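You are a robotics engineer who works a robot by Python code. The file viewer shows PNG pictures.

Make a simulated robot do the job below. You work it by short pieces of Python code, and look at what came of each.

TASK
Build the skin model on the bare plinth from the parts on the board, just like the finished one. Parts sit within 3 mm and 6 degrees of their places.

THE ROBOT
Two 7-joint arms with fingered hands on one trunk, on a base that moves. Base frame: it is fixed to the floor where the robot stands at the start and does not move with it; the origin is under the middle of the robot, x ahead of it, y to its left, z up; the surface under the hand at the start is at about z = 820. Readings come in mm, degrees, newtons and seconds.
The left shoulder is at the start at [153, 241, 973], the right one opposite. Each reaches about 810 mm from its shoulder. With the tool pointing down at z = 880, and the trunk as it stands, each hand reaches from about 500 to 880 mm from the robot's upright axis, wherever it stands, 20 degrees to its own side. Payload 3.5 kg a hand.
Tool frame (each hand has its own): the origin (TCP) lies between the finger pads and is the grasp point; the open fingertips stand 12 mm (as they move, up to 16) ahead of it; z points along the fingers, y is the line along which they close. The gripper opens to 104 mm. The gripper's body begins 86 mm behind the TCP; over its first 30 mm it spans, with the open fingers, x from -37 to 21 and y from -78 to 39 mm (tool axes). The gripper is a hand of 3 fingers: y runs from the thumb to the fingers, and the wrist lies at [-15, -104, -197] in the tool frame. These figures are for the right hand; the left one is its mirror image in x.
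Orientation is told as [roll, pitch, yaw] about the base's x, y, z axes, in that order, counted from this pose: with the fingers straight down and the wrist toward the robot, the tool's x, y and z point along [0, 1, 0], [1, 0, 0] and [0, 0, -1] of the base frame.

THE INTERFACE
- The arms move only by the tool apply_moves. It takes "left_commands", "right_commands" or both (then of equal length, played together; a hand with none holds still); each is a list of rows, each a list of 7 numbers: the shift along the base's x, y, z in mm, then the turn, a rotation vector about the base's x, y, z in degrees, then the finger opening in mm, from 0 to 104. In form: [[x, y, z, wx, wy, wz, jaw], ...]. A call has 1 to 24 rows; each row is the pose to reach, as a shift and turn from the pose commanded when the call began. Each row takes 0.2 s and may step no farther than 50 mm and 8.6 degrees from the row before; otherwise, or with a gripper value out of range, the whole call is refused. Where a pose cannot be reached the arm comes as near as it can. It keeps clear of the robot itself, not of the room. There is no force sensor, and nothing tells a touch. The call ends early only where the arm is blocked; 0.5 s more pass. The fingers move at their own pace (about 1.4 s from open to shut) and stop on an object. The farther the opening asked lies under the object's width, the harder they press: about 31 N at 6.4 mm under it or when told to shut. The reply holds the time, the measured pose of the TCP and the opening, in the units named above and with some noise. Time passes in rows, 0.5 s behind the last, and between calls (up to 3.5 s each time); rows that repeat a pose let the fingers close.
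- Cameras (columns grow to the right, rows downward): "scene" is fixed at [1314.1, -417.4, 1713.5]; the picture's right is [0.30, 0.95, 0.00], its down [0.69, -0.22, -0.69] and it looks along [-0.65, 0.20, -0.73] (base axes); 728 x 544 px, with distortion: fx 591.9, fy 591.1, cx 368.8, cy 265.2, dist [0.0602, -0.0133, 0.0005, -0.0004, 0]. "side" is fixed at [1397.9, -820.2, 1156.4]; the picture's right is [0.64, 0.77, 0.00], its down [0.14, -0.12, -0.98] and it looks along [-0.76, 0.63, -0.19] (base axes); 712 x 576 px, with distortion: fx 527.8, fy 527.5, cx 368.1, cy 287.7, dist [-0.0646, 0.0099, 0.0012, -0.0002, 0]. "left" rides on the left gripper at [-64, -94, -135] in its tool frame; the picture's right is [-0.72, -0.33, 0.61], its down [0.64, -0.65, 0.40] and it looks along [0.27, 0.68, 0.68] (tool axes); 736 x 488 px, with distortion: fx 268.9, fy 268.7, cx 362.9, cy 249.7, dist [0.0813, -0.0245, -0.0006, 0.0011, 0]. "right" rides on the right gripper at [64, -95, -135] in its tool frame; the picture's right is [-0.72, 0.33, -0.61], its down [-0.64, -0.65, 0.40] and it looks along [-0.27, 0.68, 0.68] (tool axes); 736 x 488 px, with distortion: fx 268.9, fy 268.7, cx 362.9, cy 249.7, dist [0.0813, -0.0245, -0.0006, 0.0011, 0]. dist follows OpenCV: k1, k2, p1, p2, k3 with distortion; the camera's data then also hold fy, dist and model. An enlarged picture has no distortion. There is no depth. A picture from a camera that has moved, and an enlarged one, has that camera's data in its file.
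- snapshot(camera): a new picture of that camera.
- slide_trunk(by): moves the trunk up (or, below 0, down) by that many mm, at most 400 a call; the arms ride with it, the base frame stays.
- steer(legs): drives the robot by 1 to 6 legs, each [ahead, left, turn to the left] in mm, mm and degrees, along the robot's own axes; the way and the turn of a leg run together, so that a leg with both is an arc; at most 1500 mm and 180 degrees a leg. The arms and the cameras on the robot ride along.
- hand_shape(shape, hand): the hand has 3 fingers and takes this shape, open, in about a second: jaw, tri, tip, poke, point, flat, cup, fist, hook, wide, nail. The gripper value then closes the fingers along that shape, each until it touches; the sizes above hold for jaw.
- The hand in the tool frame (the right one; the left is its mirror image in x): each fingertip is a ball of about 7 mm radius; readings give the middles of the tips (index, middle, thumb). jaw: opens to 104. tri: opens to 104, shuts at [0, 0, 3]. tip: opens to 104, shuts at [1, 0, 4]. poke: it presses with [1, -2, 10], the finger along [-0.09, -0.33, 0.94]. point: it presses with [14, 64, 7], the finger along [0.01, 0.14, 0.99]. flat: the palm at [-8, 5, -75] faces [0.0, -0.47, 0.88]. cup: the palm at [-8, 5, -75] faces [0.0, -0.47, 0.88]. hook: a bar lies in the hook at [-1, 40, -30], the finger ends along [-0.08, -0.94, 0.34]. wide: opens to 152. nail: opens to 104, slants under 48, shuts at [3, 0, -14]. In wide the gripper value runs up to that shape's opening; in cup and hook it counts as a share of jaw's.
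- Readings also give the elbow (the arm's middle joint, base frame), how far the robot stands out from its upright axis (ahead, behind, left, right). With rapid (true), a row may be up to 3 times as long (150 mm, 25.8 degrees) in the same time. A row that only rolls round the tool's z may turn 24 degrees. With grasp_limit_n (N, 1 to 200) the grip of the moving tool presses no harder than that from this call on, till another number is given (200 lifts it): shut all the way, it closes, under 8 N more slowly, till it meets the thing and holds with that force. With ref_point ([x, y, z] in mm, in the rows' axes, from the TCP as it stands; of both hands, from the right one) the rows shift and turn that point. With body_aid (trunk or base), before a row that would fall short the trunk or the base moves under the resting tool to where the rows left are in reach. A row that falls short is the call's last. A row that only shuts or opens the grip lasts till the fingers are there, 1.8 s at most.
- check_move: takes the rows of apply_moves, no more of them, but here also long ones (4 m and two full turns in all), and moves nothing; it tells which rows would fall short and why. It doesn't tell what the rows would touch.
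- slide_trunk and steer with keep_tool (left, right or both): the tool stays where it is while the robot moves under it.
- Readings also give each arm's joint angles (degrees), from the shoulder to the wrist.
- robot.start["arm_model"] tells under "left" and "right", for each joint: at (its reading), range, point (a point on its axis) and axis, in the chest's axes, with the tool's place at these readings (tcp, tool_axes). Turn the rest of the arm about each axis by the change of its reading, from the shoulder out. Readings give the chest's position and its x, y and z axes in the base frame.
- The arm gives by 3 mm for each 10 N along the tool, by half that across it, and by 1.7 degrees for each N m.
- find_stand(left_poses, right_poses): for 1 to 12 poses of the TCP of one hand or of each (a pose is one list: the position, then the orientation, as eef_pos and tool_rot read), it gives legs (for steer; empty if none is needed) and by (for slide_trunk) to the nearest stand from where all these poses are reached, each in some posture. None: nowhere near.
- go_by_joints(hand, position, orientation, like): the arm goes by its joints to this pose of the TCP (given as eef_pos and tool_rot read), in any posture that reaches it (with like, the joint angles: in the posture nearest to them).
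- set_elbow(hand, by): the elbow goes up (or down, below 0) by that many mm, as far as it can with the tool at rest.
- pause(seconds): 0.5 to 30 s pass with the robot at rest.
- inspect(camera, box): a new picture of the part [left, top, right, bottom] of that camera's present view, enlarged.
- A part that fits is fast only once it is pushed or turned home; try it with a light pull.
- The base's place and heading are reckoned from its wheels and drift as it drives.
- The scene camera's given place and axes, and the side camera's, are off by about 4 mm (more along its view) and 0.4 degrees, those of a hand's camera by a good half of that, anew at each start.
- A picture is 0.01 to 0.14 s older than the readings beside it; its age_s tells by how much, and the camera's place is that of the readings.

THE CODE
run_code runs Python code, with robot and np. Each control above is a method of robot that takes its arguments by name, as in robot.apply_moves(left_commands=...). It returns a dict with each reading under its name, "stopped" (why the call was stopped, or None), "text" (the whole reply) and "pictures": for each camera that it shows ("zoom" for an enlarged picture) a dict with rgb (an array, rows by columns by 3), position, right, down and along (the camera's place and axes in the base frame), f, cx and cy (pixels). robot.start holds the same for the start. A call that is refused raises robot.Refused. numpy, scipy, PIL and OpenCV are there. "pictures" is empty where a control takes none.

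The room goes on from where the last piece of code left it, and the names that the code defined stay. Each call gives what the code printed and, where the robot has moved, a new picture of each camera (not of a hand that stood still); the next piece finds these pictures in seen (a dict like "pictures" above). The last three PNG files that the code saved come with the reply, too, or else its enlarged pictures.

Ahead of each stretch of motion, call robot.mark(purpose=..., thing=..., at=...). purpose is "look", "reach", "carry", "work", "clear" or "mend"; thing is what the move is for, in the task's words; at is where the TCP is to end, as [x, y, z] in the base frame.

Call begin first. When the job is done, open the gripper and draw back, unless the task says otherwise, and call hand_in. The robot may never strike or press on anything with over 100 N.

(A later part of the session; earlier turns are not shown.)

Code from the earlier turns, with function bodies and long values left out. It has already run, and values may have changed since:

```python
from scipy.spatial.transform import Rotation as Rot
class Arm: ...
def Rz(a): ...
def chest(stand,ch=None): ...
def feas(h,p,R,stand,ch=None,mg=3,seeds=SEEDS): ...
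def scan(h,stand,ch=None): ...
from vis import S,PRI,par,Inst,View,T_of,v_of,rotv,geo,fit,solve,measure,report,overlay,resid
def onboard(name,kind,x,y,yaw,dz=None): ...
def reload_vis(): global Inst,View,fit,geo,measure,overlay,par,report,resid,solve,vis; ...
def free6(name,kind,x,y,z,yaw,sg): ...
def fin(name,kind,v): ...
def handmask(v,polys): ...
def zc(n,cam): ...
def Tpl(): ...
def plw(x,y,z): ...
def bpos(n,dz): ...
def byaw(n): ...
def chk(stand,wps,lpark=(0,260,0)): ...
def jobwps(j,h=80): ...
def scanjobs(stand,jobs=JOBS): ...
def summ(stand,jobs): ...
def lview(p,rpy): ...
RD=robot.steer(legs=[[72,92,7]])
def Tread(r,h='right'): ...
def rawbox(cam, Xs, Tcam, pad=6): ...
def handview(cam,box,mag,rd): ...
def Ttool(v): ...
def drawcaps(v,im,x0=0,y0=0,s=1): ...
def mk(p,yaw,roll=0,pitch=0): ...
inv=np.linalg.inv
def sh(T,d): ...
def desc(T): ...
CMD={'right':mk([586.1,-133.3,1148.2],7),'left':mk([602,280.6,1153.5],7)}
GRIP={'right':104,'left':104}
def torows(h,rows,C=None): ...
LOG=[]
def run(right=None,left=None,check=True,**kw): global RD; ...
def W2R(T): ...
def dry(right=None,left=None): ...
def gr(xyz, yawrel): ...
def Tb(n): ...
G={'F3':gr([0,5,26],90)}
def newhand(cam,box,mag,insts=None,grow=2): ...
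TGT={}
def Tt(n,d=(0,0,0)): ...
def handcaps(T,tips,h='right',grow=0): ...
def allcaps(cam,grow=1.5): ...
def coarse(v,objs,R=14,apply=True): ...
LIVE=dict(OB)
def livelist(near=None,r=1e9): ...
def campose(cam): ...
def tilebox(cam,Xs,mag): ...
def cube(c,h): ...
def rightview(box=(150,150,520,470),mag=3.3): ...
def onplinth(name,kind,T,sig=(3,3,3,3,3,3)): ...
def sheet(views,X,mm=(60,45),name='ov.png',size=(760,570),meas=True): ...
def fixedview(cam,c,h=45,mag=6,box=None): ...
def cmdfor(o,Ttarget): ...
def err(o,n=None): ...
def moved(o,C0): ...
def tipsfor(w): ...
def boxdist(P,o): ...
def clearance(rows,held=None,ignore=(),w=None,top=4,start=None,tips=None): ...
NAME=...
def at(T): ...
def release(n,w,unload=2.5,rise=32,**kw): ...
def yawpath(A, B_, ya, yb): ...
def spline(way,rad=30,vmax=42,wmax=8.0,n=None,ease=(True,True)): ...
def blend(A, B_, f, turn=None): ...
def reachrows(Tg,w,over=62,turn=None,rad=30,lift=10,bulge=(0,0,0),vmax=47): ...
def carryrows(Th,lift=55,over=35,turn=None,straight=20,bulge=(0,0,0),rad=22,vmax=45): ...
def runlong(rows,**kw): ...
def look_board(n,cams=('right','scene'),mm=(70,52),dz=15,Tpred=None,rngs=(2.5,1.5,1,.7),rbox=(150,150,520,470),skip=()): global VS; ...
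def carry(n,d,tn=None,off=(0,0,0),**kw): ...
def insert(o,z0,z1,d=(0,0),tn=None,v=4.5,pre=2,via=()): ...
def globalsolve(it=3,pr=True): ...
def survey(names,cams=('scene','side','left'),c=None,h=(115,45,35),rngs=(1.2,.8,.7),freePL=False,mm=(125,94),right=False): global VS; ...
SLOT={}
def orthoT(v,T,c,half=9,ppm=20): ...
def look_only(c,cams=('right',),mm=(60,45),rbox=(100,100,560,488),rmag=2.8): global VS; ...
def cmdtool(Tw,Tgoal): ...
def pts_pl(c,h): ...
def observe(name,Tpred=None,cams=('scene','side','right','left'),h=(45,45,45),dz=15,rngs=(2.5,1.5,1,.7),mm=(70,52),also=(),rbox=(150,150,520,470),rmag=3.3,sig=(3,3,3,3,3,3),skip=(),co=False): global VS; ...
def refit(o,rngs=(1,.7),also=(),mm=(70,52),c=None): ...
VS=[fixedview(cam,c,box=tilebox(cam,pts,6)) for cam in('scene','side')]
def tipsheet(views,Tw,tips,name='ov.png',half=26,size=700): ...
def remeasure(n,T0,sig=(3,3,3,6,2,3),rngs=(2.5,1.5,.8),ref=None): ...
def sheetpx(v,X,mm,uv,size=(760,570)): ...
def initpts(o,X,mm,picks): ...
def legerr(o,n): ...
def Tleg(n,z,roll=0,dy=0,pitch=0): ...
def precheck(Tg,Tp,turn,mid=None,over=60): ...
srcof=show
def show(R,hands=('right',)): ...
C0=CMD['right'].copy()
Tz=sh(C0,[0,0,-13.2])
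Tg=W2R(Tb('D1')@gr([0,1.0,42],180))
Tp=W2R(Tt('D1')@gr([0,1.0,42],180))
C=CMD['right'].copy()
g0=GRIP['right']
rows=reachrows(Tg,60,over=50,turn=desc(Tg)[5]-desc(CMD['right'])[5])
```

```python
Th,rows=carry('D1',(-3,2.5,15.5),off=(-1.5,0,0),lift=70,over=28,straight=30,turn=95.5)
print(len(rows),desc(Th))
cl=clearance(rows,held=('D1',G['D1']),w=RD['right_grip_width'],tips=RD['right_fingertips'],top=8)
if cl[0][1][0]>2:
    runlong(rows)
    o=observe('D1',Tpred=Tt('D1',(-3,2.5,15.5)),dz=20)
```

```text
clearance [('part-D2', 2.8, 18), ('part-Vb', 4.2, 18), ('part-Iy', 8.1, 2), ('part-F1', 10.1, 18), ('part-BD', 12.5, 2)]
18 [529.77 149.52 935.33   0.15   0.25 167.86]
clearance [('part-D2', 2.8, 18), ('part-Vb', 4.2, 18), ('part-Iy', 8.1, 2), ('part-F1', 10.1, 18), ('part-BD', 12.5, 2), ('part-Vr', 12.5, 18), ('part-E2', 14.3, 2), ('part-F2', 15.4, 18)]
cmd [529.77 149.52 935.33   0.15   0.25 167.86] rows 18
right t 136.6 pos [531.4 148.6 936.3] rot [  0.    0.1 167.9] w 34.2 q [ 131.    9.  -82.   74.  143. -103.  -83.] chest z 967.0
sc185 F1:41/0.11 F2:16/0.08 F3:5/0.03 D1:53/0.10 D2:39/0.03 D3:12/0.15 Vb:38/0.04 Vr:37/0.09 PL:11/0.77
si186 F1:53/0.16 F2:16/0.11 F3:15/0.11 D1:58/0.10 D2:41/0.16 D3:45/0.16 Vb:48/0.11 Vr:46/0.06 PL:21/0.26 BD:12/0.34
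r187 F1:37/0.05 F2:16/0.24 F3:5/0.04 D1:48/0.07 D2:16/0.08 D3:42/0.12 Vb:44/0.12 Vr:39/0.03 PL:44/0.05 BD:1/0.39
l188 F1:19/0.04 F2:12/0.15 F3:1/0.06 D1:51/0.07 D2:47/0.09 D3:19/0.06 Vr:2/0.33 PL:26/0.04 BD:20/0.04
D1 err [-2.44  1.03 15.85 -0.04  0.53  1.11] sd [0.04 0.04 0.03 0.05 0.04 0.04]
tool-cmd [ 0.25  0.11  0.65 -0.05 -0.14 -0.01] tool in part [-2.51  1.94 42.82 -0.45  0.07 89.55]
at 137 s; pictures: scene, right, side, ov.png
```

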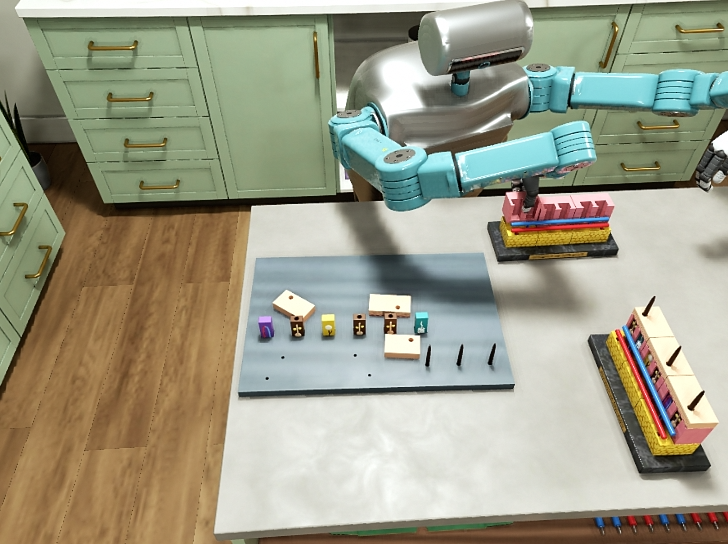

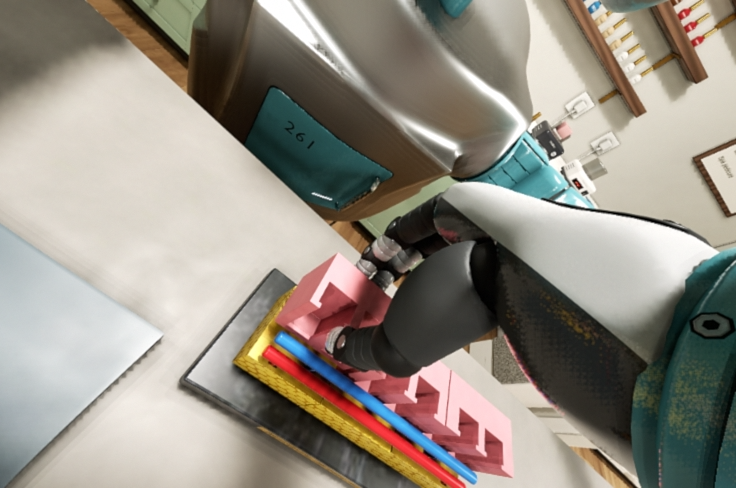

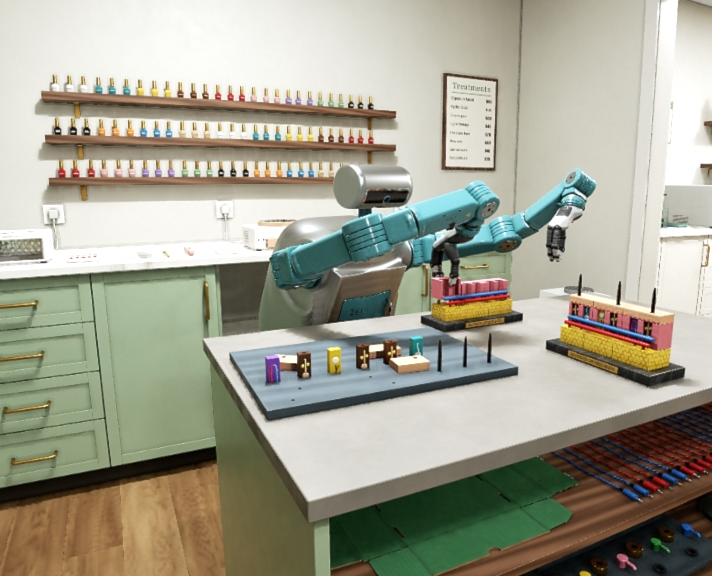

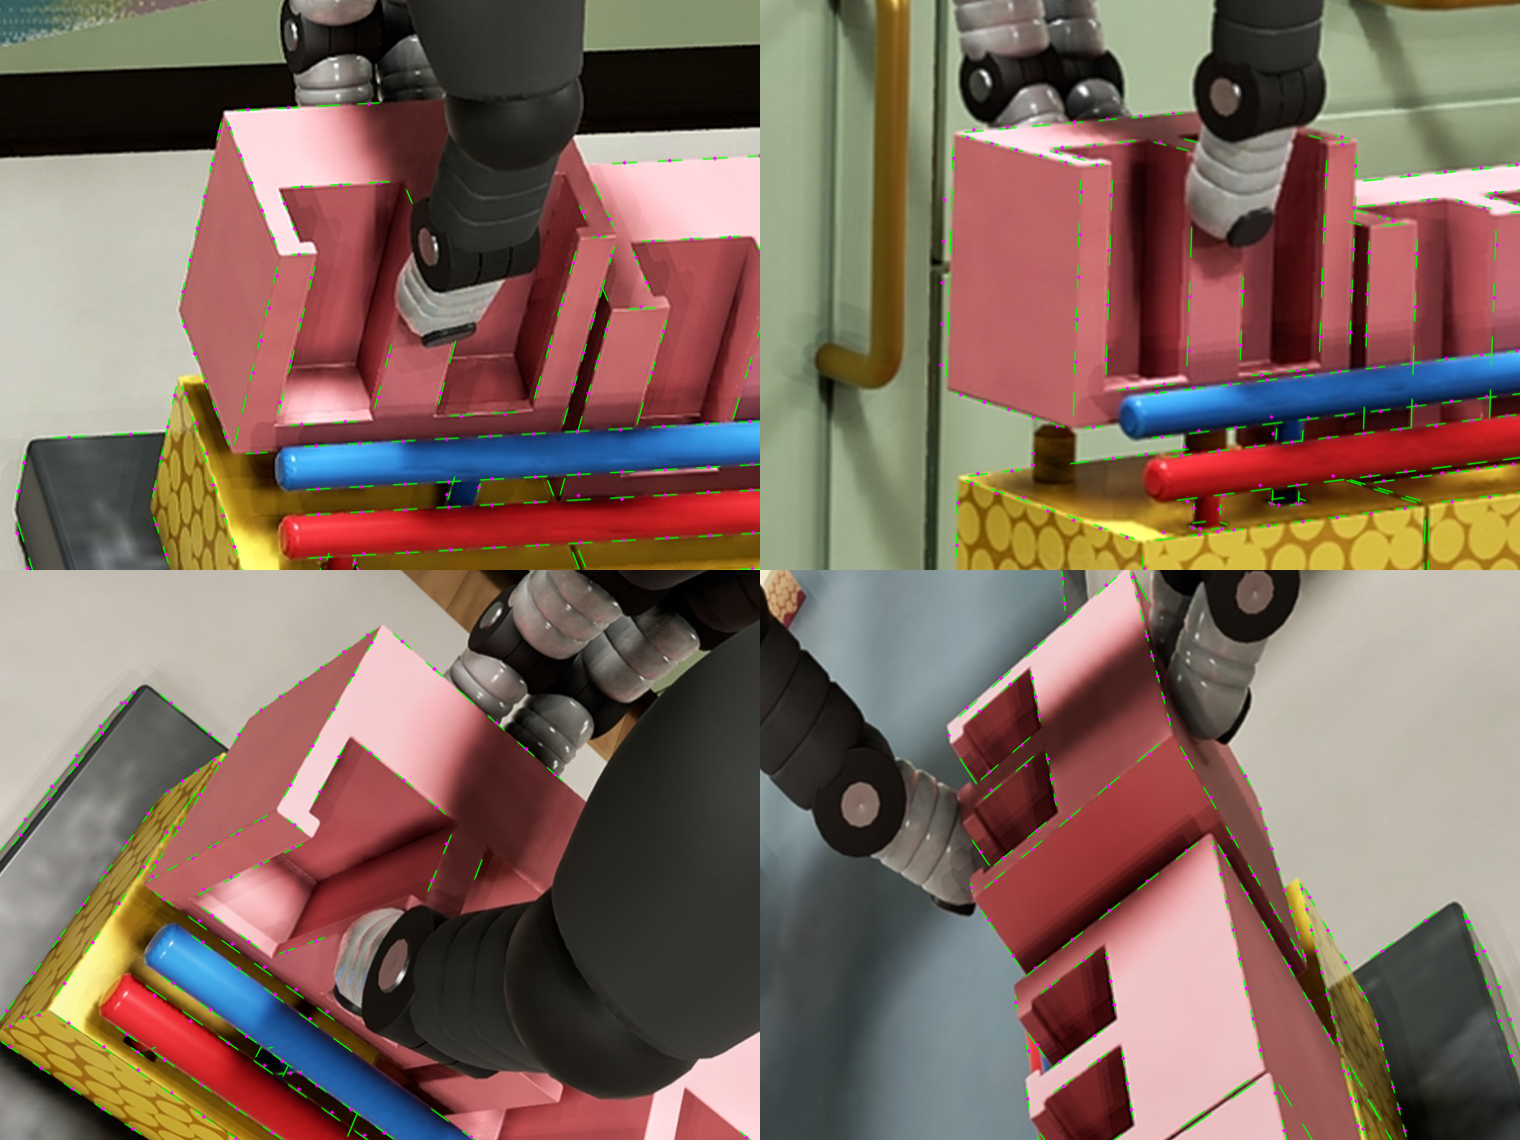

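```python
C0=CMD['right'].copy()
run(insert(o,12.5,-1.3,(-0.4,0.0)))
o=observe('D1',Tpred=Tt('D1',(-0.3,0,0.2)),dz=20)
```

```text
cmd [531.12 150.95 918.16  -0.38   0.22 166.74] rows 8
right t 138.4 pos [532.7 150.4 919.2] rot [ -0.5   0.2 166.9] w 34.9 q [ 129.   10.  -84.   77.  142. -100.  -84.] chest z 968.8
sc190 F1:39/0.06 F2:16/0.14 F3:5/0.08 D1:38/0.05 D2:35/0.05 D3:12/0.14 Vb:38/0.05 Vr:37/0.09 PL:16/0.73 BD:3/0.49
si191 F1:46/0.13 F2:16/0.10 F3:20/0.13 D1:50/0.10 D2:41/0.17 D3:47/0.16 Vb:50/0.12 Vr:49/0.06 PL:21/0.27 BD:15/0.34
r192 F1:33/0.11 F2:16/0.14 F3:7/0.04 D1:37/0.06 D2:14/0.07 D3:38/0.10 Vb:37/0.13 Vr:41/0.02 PL:44/0.07 BD:1/0.32
l193 F1:10/0.10 F2:12/0.15 F3:3/0.05 D1:39/0.08 D2:36/0.10 D3:28/0.05 Vr:2/0.38 PL:29/0.03 BD:16/0.06
D1 err [-0.48  0.48 -0.08 -0.12 -0.11 -0.23] sd [0.04 0.05 0.03 0.06 0.05 0.06]
tool-cmd [-0.33  0.15  1.45 -0.04 -0.1   0.11] tool in part [-2.44  1.93 42.4  -0.33 -0.01 89.91]
at 138 s; pictures: scene, right, side, ov.png
```

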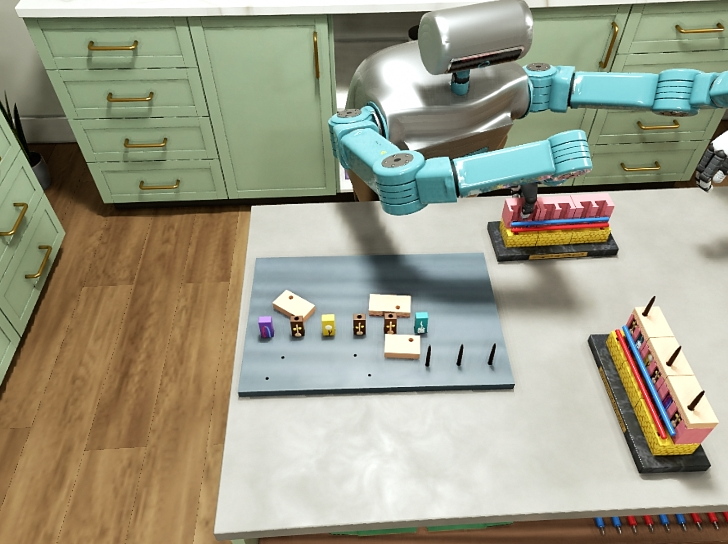

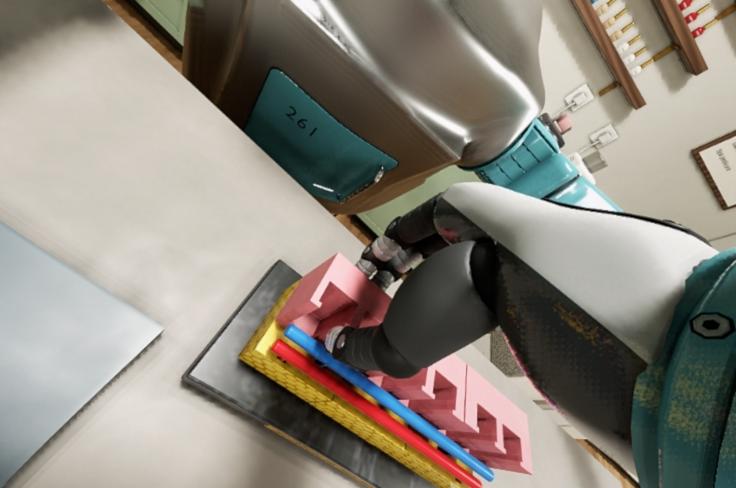

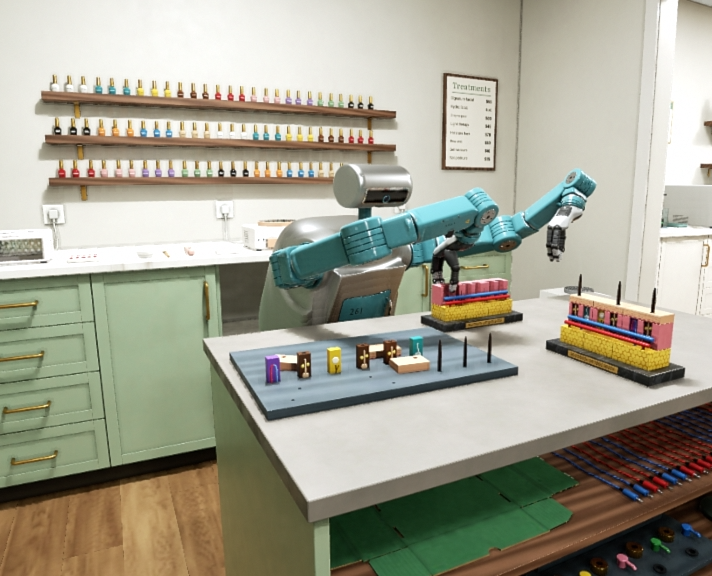

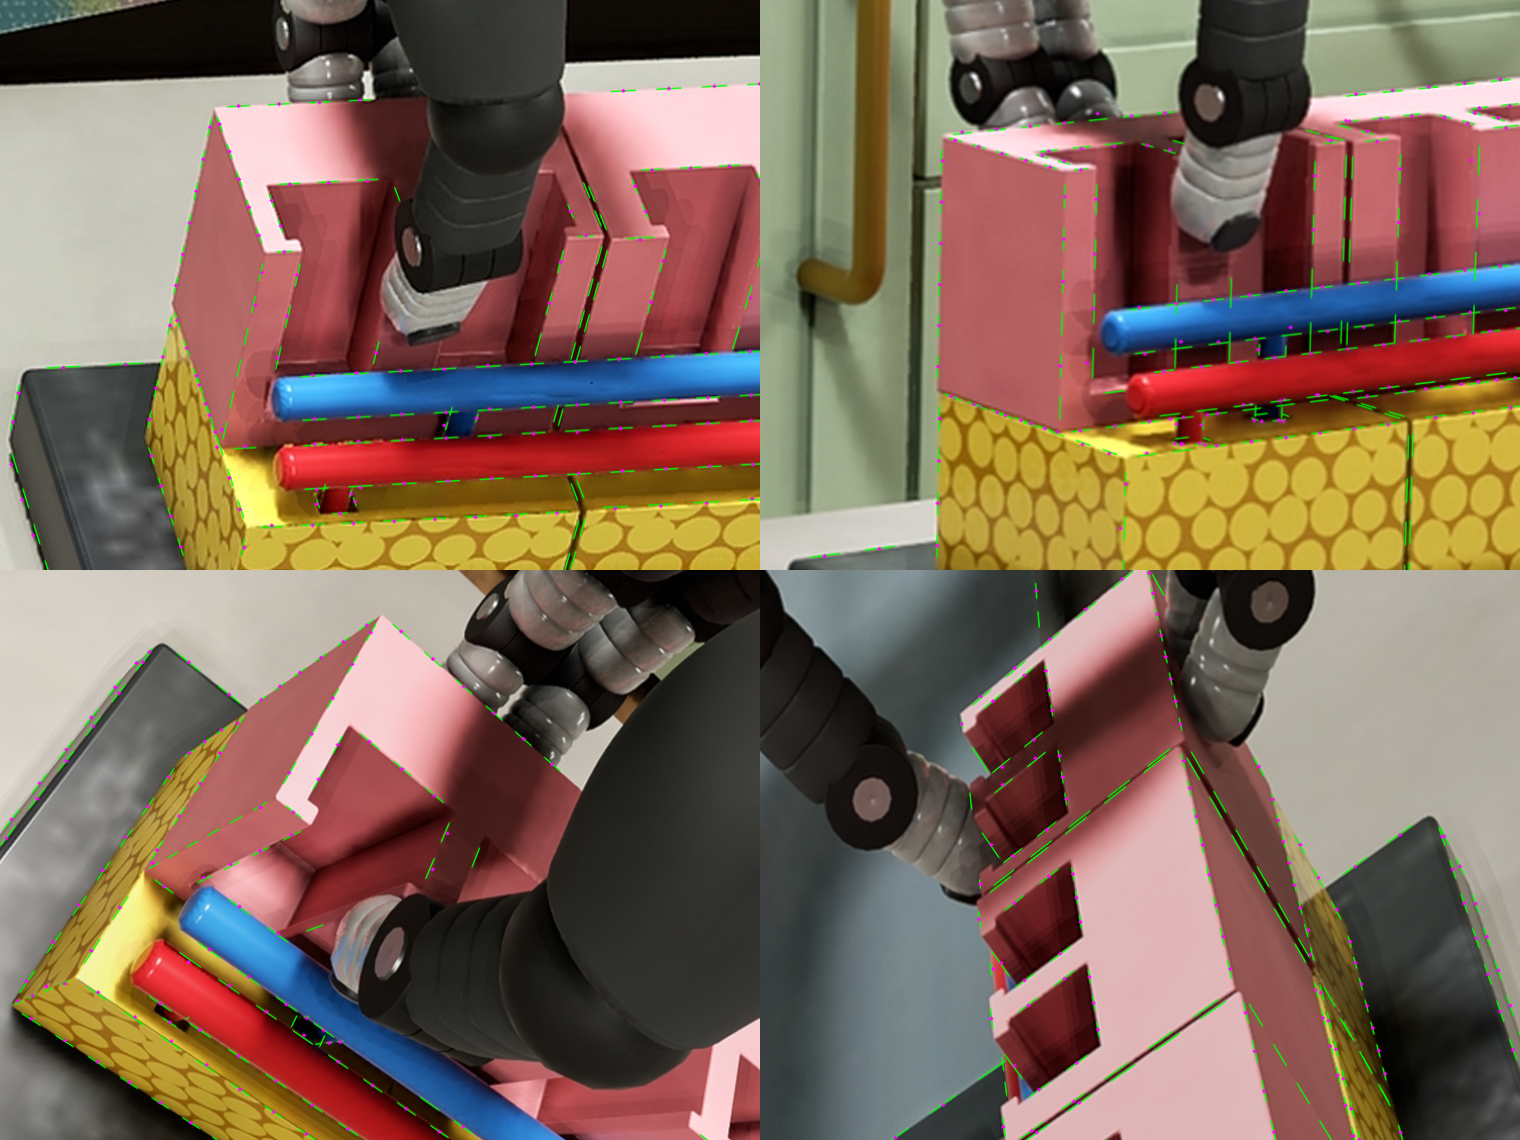

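```python
for n in G: print(n,desc(G[n]))
for t,C,R in LOG:
    if R['right_grip_width']<40: print(round(t,1),R['right_grip_width'],np.round(R['right_fingertips'],1).tolist())
print(S['dI'],S['dD'],S['dE'],S['dH'])
SLOT.update({'Ip':'S3L','Ia':'S3R','Iy':'S2L','Ib':'S2R','Ic':'S1L','It':'S1R'})
def setslots():
    W,H,px,pw,yb,yf,ow,fl=S['dD']
    for i in '123':
        T=inv(Tpl())@LIVE['D'+i].T()
        for s,x in (('L',-px),('R',px)):
            p=T@np.array([x,(yb+yf)/2,H,1]); TGT['S'+i+s]=np.array([p[0],p[1],34.2+fl+S['dI'][2]])
setslots()
for k in TGT:
    if k[0]=='S': print(k,TGT[k])
GI=gr([0,0,0],0); print(GI)
for n in ['Ip','Ia','Iy','Ib','Ic','It']: print(n,v_of(Tb(n)),NAME[n])
```

```text
F3 [ 0.  5. 26.  0.  0.  0.]
F2 [  1.74  -2.87  25.65  -0.18   0.08 -89.83]
F1 [  0.33  -1.49  26.59   0.18  -0.06 -90.33]
Vr [ -0.55  -0.81   2.64   1.79   2.68 -90.05]
Vb [  1.36  -0.69   1.4   -0.93  -1.55 -89.79]
D3 [ 2.18  0.02 39.28  0.14 -0.23  0.24]
D2 [ 0.65  2.   38.49 -0.14 -0.65 89.85]
D1 [-2.08  2.13 42.54  0.14  0.24 90.68]
46.4 15.2 [[6.5, 15.2, 3.8], [-11.2, 14.5, 4.4], [-0.4, -16.3, 3.5]]
48.6 3.4 [[5.9, 9.1, 4.8], [-11.1, 10.0, 4.0], [0.1, -8.4, 3.5]]
52.8 0.2 [[6.7, 4.0, 3.8], [-11.2, 1.7, 3.3], [-0.4, -3.2, 2.2]]
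56.6 17.4 [[6.4, 16.1, 2.4], [-11.0, 14.6, 3.9], [0.6, -15.8, 3.4]]
58.8 3.6 [[5.7, 10.0, 3.8], [-10.8, 9.6, 4.6], [0.2, -10.0, 3.5]]
60.5 1.4 [[5.8, 7.0, 3.0], [-11.5, 4.9, 2.1], [0.2, -2.5, 1.6]]
64.6 3.1 [[5.8, 8.5, 4.0], [-10.7, 10.4, 3.6], [0.1, -9.3, 3.0]]
65.9 3.1 [[5.8, 8.5, 4.0], [-10.7, 10.4, 3.6], [0.1, -9.3, 3.0]]
70.7 5.5 [[6.8, 8.0, 3.1], [-10.7, 10.4, 3.6], [0.1, -9.3, 3.0]]
72.0 4.4 [[6.8, 8.0, 3.1], [-10.7, 10.4, 3.6], [-0.6, -9.4, 3.3]]
73.4 4.4 [[6.8, 8.0, 3.1], [-10.7, 10.4, 3.6], [-0.6, -9.4, 3.3]]
75.1 4.4 [[5.3, 10.0, 4.2], [-10.7, 10.4, 3.6], [0.3, -8.9, 3.9]]
77.2 14.6 [[5.9, 15.0, 3.9], [-11.5, 15.1, 3.9], [0.5, -14.9, 3.8]]
80.9 14.6 [[5.9, 15.0, 3.9], [-11.5, 15.1, 3.9], [0.5, -14.9, 3.8]]
83.8 3.4 [[5.9, 9.1, 4.6], [-11.4, 10.6, 4.3], [0.3, -9.1, 3.4]]
88.6 3.7 [[5.9, 9.1, 4.6], [-11.4, 10.6, 4.3], [0.3, -9.1, 3.4]]
89.4 3.4 [[5.9, 9.1, 4.6], [-11.4, 10.6, 4.3], [0.3, -9.1, 3.4]]
90.8 3.4 [[5.9, 9.1, 4.6], [-10.5, 9.3, 3.8], [0.3, -9.1, 3.4]]
91.8 3.4 [[5.9, 9.1, 4.6], [-10.5, 9.3, 3.8], [0.3, -9.1, 3.4]]
97.9 35.0 [[6.2, 27.0, 4.3], [-10.2, 26.2, 3.8], [-0.5, -27.2, 4.5]]
118.6 35.6 [[6.6, 24.8, 4.1], [-11.2, 24.0, 4.4], [-0.1, -25.5, 2.7]]
122.9 33.5 [[5.9, 22.8, 4.2], [-10.9, 23.6, 3.8], [-0.1, -25.5, 2.7]]
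123.5 33.5 [[5.9, 22.8, 4.2], [-10.9, 23.6, 3.8], [-0.1, -25.5, 2.7]]
124.8 33.5 [[5.9, 22.8, 4.2], [-10.9, 23.6, 3.8], [-0.1, -25.5, 2.7]]
132.4 34.8 [[5.2, 23.5, 4.2], [-11.0, 23.7, 5.1], [0.1, -26.8, 2.9]]
136.6 34.2 [[6.2, 23.0, 4.4], [-11.0, 23.7, 5.1], [-1.4, -25.6, 2.6]]
138.4 34.9 [[6.2, 23.0, 4.4], [-11.0, 23.7, 5.1], [-0.5, -25.8, 2.7]]
[21.8  13.74 50.01  0.85  4.19 -0.05] [ 39.67  47.65  15.    23.06  -1.89 -17.29  18.02   6.35] [39.86 15.63 15.   -9.42  4.61] [ 3.33 70.   30.    2.32  8.  ]
S1L [-90.04   0.83  90.56]
S1R [-60.05   0.71  90.56]
S2L [-23.48  -0.27  90.56]
S2R [ 6.51 -0.28 90.56]
S3L [51.88  0.73 90.56]
S3R [81.88  0.82 90.56]
[[ 1.  0.  0.  0.]
 [ 0. -1.  0.  0.]
 [ 0.  0. -1.  0.]
 [ 0.  0.  0.  1.]]
Ip [ 634.98 -398.56  880.58    0.12    0.11   75.09] capillary loop insert
Ia [ 649.91 -344.57  880.48   -0.01    0.12   74.48] hair follicle insert
Iy [ 664.71 -290.51  880.6    -0.11   -0.27   74.96] touch corpuscle insert
Ib [ 679.45 -236.55  880.46   -0.17   -0.14   74.72] hair follicle insert
Ic [ 694.36 -182.59  880.4    -0.14   -0.07   74.88] hair follicle insert
It [ 709.2  -128.62  880.51   -0.2    -0.23   75.  ] sweat gland insert
at 138 s; pictures: none, as the robot has not moved
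```

```python
GIN=gr([2.5,-0.6,-0.7],0)
n='Ip'
Tg=W2R(Tb(n)@GIN); Tp=W2R(Tt(SLOT[n])@GIN); Th=sh(Tg,[0,0,13])
print(desc(Tg),desc(Tp))
C=CMD['right'].copy(); g0=GRIP['right']
CMD['right']=sh(C,[0,0,30]); GRIP['right']=54
turn=desc(Tg)[5]-desc(C)[5]
rows=reachrows(Th,30,over=30,turn=turn); clearance(rows,top=6); print(len(rows),turn)
CMD['right']=C; GRIP['right']=g0
for T,j in rows: print(desc(T),round(j))
seq=[sh(C,[0,0,30])]+[rows[k][0] for k in range(2,len(rows),3)]+[Th,Tg,sh(Tg,[0,0,60]),blend(sh(Tg,[0,0,100]),sh(Tp,[0,0,70]),.5),sh(Tp,[0,0,70]),Tp]
print(robot.check_move(right_commands=torows('right',[(T,30) for T in seq]))['text'])
```

```text
[ 635.77 -395.85  879.87    0.08    0.15  -14.85] [571.89 276.92 932.82  -0.02  -0.01 -12.82]
clearance [('hand-Ip', 10.0, 27), ('hand-D1', 18.3, 1), ('hand-D2', 28.4, 1), ('hand-Ia', 33.6, 23), ('hand-Iy', 39.6, 20), ('hand-Vb', 40.2, 1)]
27 -181.59291596713234
[531.99 146.43 954.94  -0.38   0.21 164.17] 53
[536.33 123.72 956.41  -0.36   0.2  157.7 ] 51
[540.99  99.37 954.83  -0.34   0.19 149.62] 48
[545.65  75.02 953.26  -0.32   0.18 141.53] 46
[550.31  50.68 951.69  -0.3    0.18 133.44] 43
[554.87  26.85 950.15  -0.28   0.17 125.36] 40
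[559.41   3.17 948.63  -0.26   0.17 117.27] 38
[563.97 -20.7  947.08  -0.24   0.18 109.19] 35
[568.58 -44.75 945.53  -0.22   0.18 101.1 ] 32
[573.22 -69.   943.97  -0.2    0.19  93.01] 30
[577.89 -93.44 942.39  -0.18   0.17  84.93] 30
[ 582.61 -118.06  940.8    -0.17    0.15   76.84] 30
[ 587.36 -142.88  939.2    -0.15    0.13   68.76] 30
[ 592.14 -167.89  937.58   -0.13    0.12   60.67] 30
[ 596.91 -192.81  935.98   -0.11    0.11   52.58] 30
[ 601.57 -217.16  934.4    -0.08    0.1    44.5 ] 30
[ 606.23 -241.51  932.83   -0.06    0.1    36.41] 30
[ 610.89 -265.85  931.26   -0.04    0.1    28.32] 30
[ 615.55 -290.2   929.69   -0.01    0.1    20.24] 30
[ 620.21 -314.55  928.12    0.01    0.11   12.15] 30
[ 624.87 -338.9   926.55    0.03    0.12    4.07] 30
[ 629.53 -363.25  924.97    0.05    0.13   -4.02] 30
[ 633.13 -382.06  921.08    0.07    0.14   -9.68] 30
[ 634.7  -390.27  914.62    0.07    0.15  -13.32] 30
[ 635.56 -394.73  905.44    0.08    0.15  -14.85] 30
[ 635.77 -395.85  896.49    0.08    0.15  -14.85] 30
[ 635.77 -395.85  892.87    0.08    0.15  -14.85] 30
right hand would fall short: row 9, 15 (row 9: joint 3, 6 at its end (1 is at the shoulder); short by 38.0 mm and 236.0 degrees; another posture of the arm reaches the last pose; with body_aid the robot looks for a place from which the rows are in reach)
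right fingertips at the last pose, as now bent (base frame): [[596.0, 277.0, 929.0], [593.0, 260.0, 929.0], [547.0, 282.0, 930.0]]
at 138 s; pictures: scene, side
```

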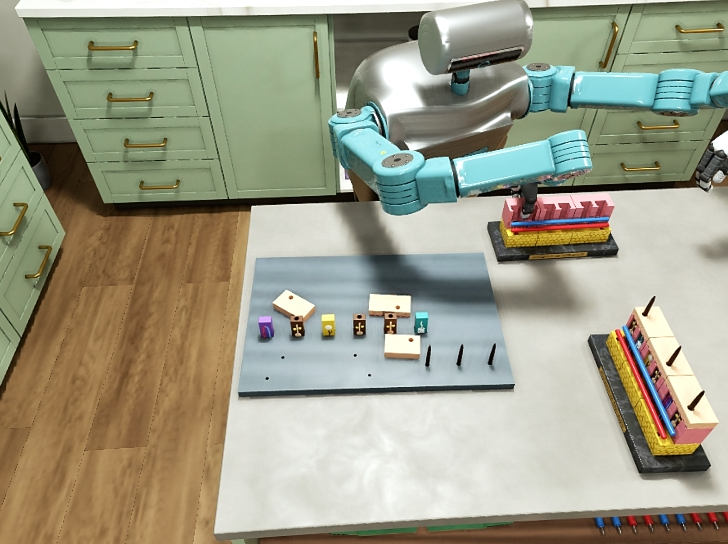

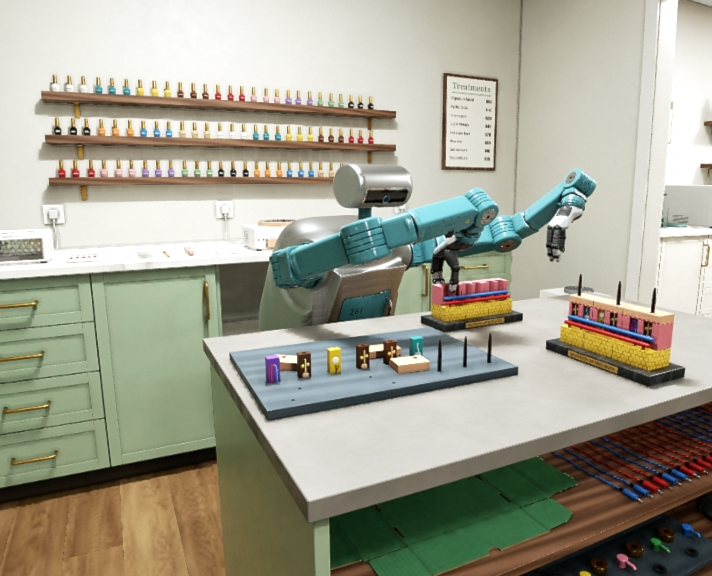

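```python
srcof(torows)
_torows=torows
def torows(h,rows):
    out=[list(r) for r in _torows(h,rows)]; prev=np.zeros(3)
    for r in out:
        w=np.array(r[3:6],float); a=np.linalg.norm(w)
        if a>90:
            w2=w*(a-360)/a
            if np.linalg.norm(w2-prev)<np.linalg.norm(w-prev): w=w2
        r[3:6]=[float(x) for x in w]; prev=w
    return out
print(robot.check_move(right_commands=torows('right',[(T,30) for T in seq]))['text'])
```

```text
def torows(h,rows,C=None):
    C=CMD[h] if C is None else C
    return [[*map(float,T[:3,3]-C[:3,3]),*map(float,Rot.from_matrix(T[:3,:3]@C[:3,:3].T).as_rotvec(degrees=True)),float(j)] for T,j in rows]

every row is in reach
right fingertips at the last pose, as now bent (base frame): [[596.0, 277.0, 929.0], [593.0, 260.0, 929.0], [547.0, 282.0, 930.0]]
at 138 s; pictures: scene, side
```

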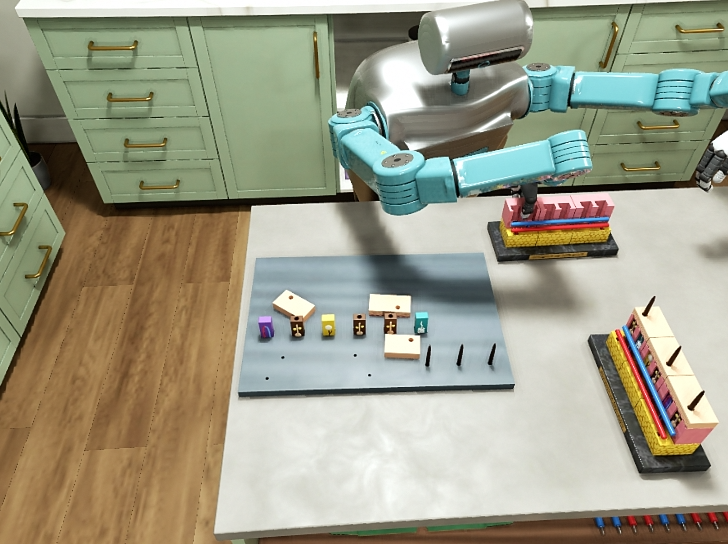

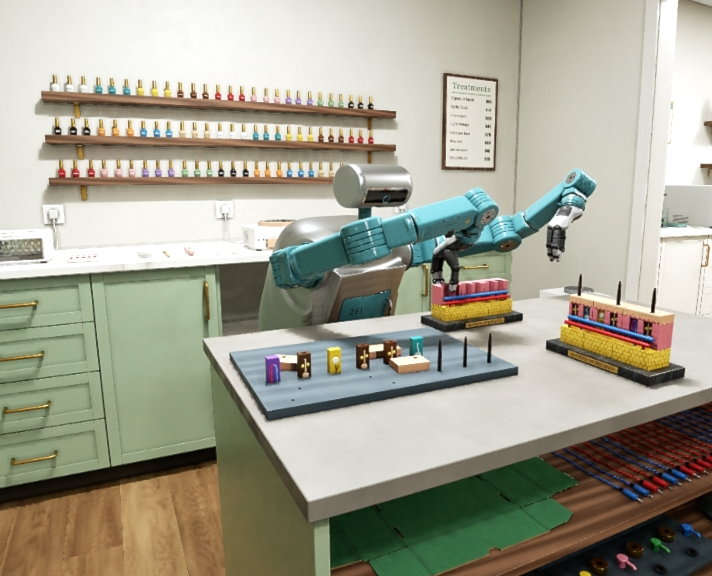

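```python
def flow(pts,Tend,turn,w,rad,n=None,vmax=46,ease=((.4,.8),(.1,.25,.45,.7)),r0=0,r1=1,wf=.45,start=None):
    # position along a rounded polyline; the turn spread evenly between row r0 and the last r1 rows
    C=CMD['right'] if start is None else start; j0=GRIP['right']
    way=[]
    for p in [C[:3,3]]+list(pts)+[Tend[:3,3]]:
        T=C.copy();T[:3,3]=p;way.append((T,0))
    m=len(spline(way,rad=rad,vmax=vmax,ease=ease))
    if turn is None: ang=np.degrees(Rot.from_matrix(Tend[:3,:3]@C[:3,:3].T).magnitude())
    else: ang=abs(turn)+.3
    need=int(np.ceil(ang/8.5+.7))+r0+r1
    n=n or max(m,need); P=spline(way,rad=rad,vmax=vmax,ease=ease,n=n)
    wt=np.zeros(n); wt[r0:n-r1]=1; wt[r0]=.65; wt[n-r1-1]=.65; f=np.cumsum(wt)/wt.sum(); out=[]
    for k in range(n):
        T=blend(C,Tend,min(f[k],1),turn); T[:3,3]=P[k][0][:3,3]; out.append((T,float(j0+(w-j0)*min(1,(k+1)/(wf*n)))))
    return out
release('D1',54,rise=29)
robot.mark(purpose='reach',thing=NAME[n],at=at(Tg))
C=CMD['right']; turn=desc(Tg)[5]-desc(C)[5]
rows=flow([C[:3,3]+[3,-25,8],Th[:3,3]+[0,0,32]],Th,turn,30,rad=[20,30],r1=1)
print(len(rows)); cl=clearance(rows,top=5)
if len(rows)<=24 and cl[0][1][0]>5:
    run(rows)
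    Gh=look_board(n,dz=-15)
```

```text
cmd [531.12 150.95 949.66  -0.38   0.22 166.74] rows 4
right t 140.7 pos [531.4 151.7 948.9] rot [ -0.5   0.2 166.9] w 51.9 q [ 132.    9.  -82.   73.  144. -103.  -83.] chest z 970.1
24
clearance [('hand-Ip', 10.0, 24), ('hand-D1', 18.2, 1), ('hand-D2', 29.0, 1), ('hand-Ia', 33.9, 24), ('hand-Vb', 40.6, 1)]
cmd [ 635.77 -395.85  892.87    0.08    0.15  -14.85] rows 24
right t 145.9 pos [ 634.6 -397.7  893.3] rot [  0.2   0.1 -14.7] w 29.8 q [132.  96. -81. 104.  77. -85.  27.] chest z 965.2
r195 E2:48/0.05 Ip:10/0.06 Ia:29/0.12 Iy:19/0.07 BD:10/0.03
sc196 E2:45/0.05 Ip:9/0.02 Ia:35/0.10 Iy:9/0.08 BD:5/0.09
Ip moved [ 0.08 -0.18 -0.05  0.59  0.24 -0.62]
tool-cmd [-0.49 -0.14 -0.14  0.06 -0.06 -0.04] tool in part [  2.12   0.21  12.21   0.3   -0.65 -89.42]
at 146 s; pictures: scene, right, side, ov.png
```

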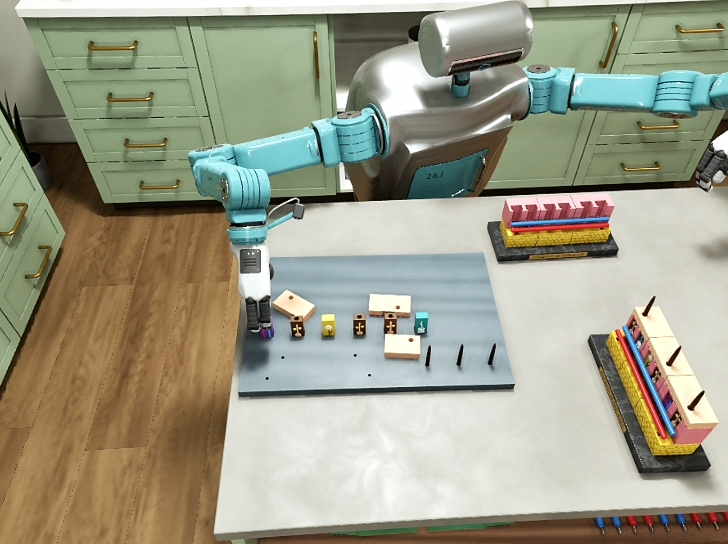

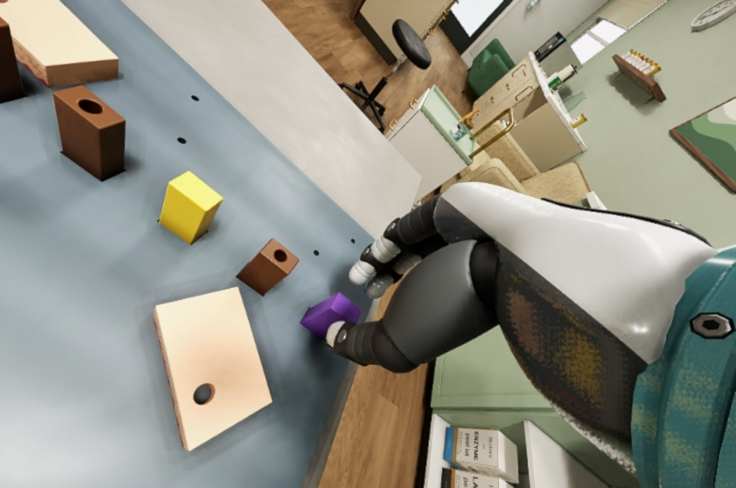

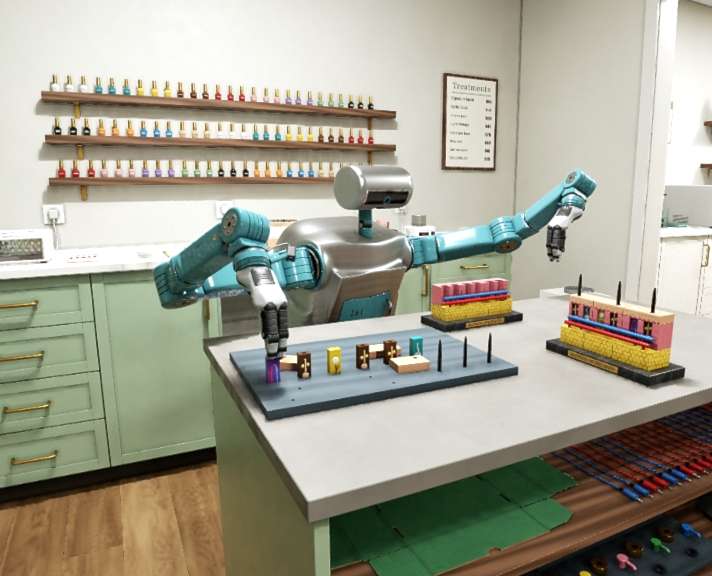

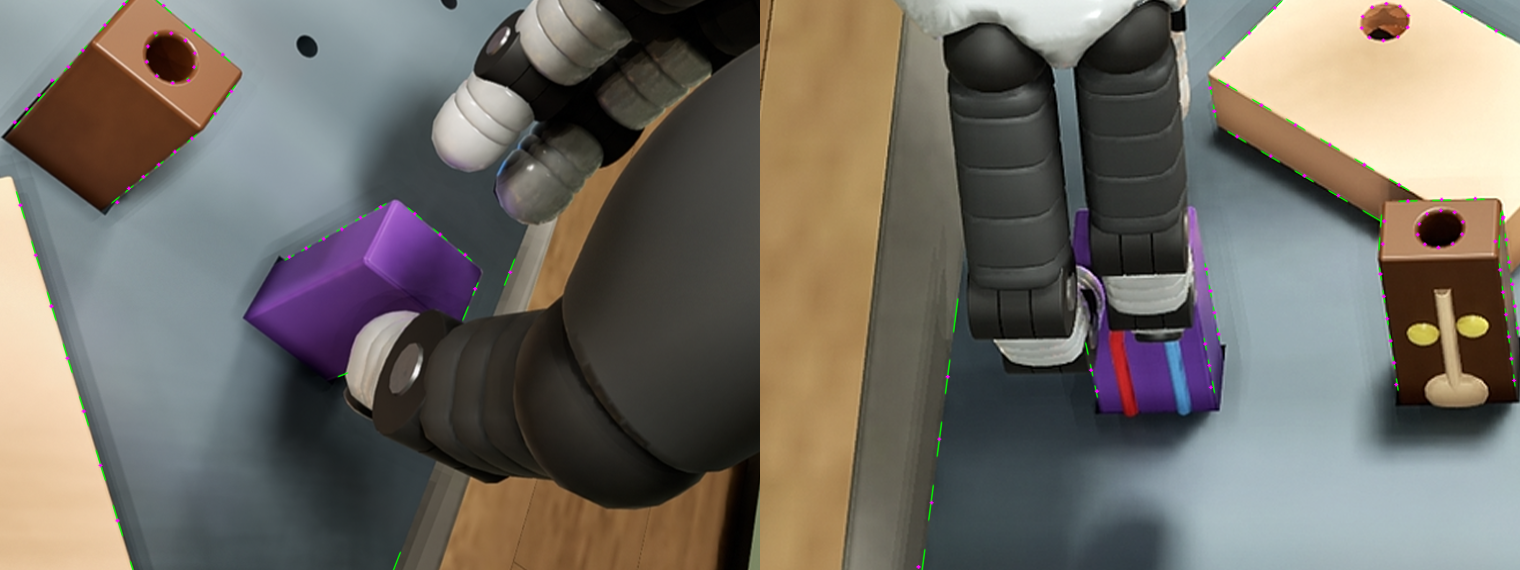

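```python
Tw=Ttool(VS[0]); Tgo=cmdtool(Tw,Tb(n)@GIN); print(desc(Tgo))
C=CMD['right']
run(spline([(C,30),(Tgo,30)],vmax=7,ease=((.6,),(.3,.7)))+[(Tgo,0)],grasp_limit_n=9)
print(RD['right_fingertips'])
G[n]=look_board(n,dz=-15,Tpred=Tb(n),cams=('right','scene','side'))
```

```text
[ 636.27 -395.72  880.01    0.02    0.21  -14.81]
cmd [ 636.27 -395.72  880.01    0.02    0.21  -14.81] rows 5
right t 148.5 pos [ 636.8 -396.6  879.6] rot [  0.2   0.1 -14.7] w 9.0 q [131.  97. -82. 105.  77. -82.  28.] chest z 965.2
[[7.1, 10.1, 3.2], [-10.4, 9.6, 3.8], [-0.4, -15.0, 3.3]]
r198 E2:48/0.06 Ip:6/0.11 Ia:35/0.09 Iy:19/0.07 BD:10/0.03
sc199 E2:45/0.05 Ip:2/0.23 Ia:35/0.10 Iy:9/0.09 BD:6/0.03
si200 E2:6/0.27 Ip:6/0.04 Ia:24/0.02 Iy:7/0.05 BD:35/0.07
Ip moved [-0.34  0.85  2.55 -0.32 -1.22  2.23]
tool-cmd [-0.01  0.29  0.51  0.2  -0.1  -0.08] tool in part [  3.19  -1.71  -2.6   -0.83  -0.31 -91.64]
at 149 s; pictures: scene, right, side, ov.png
```

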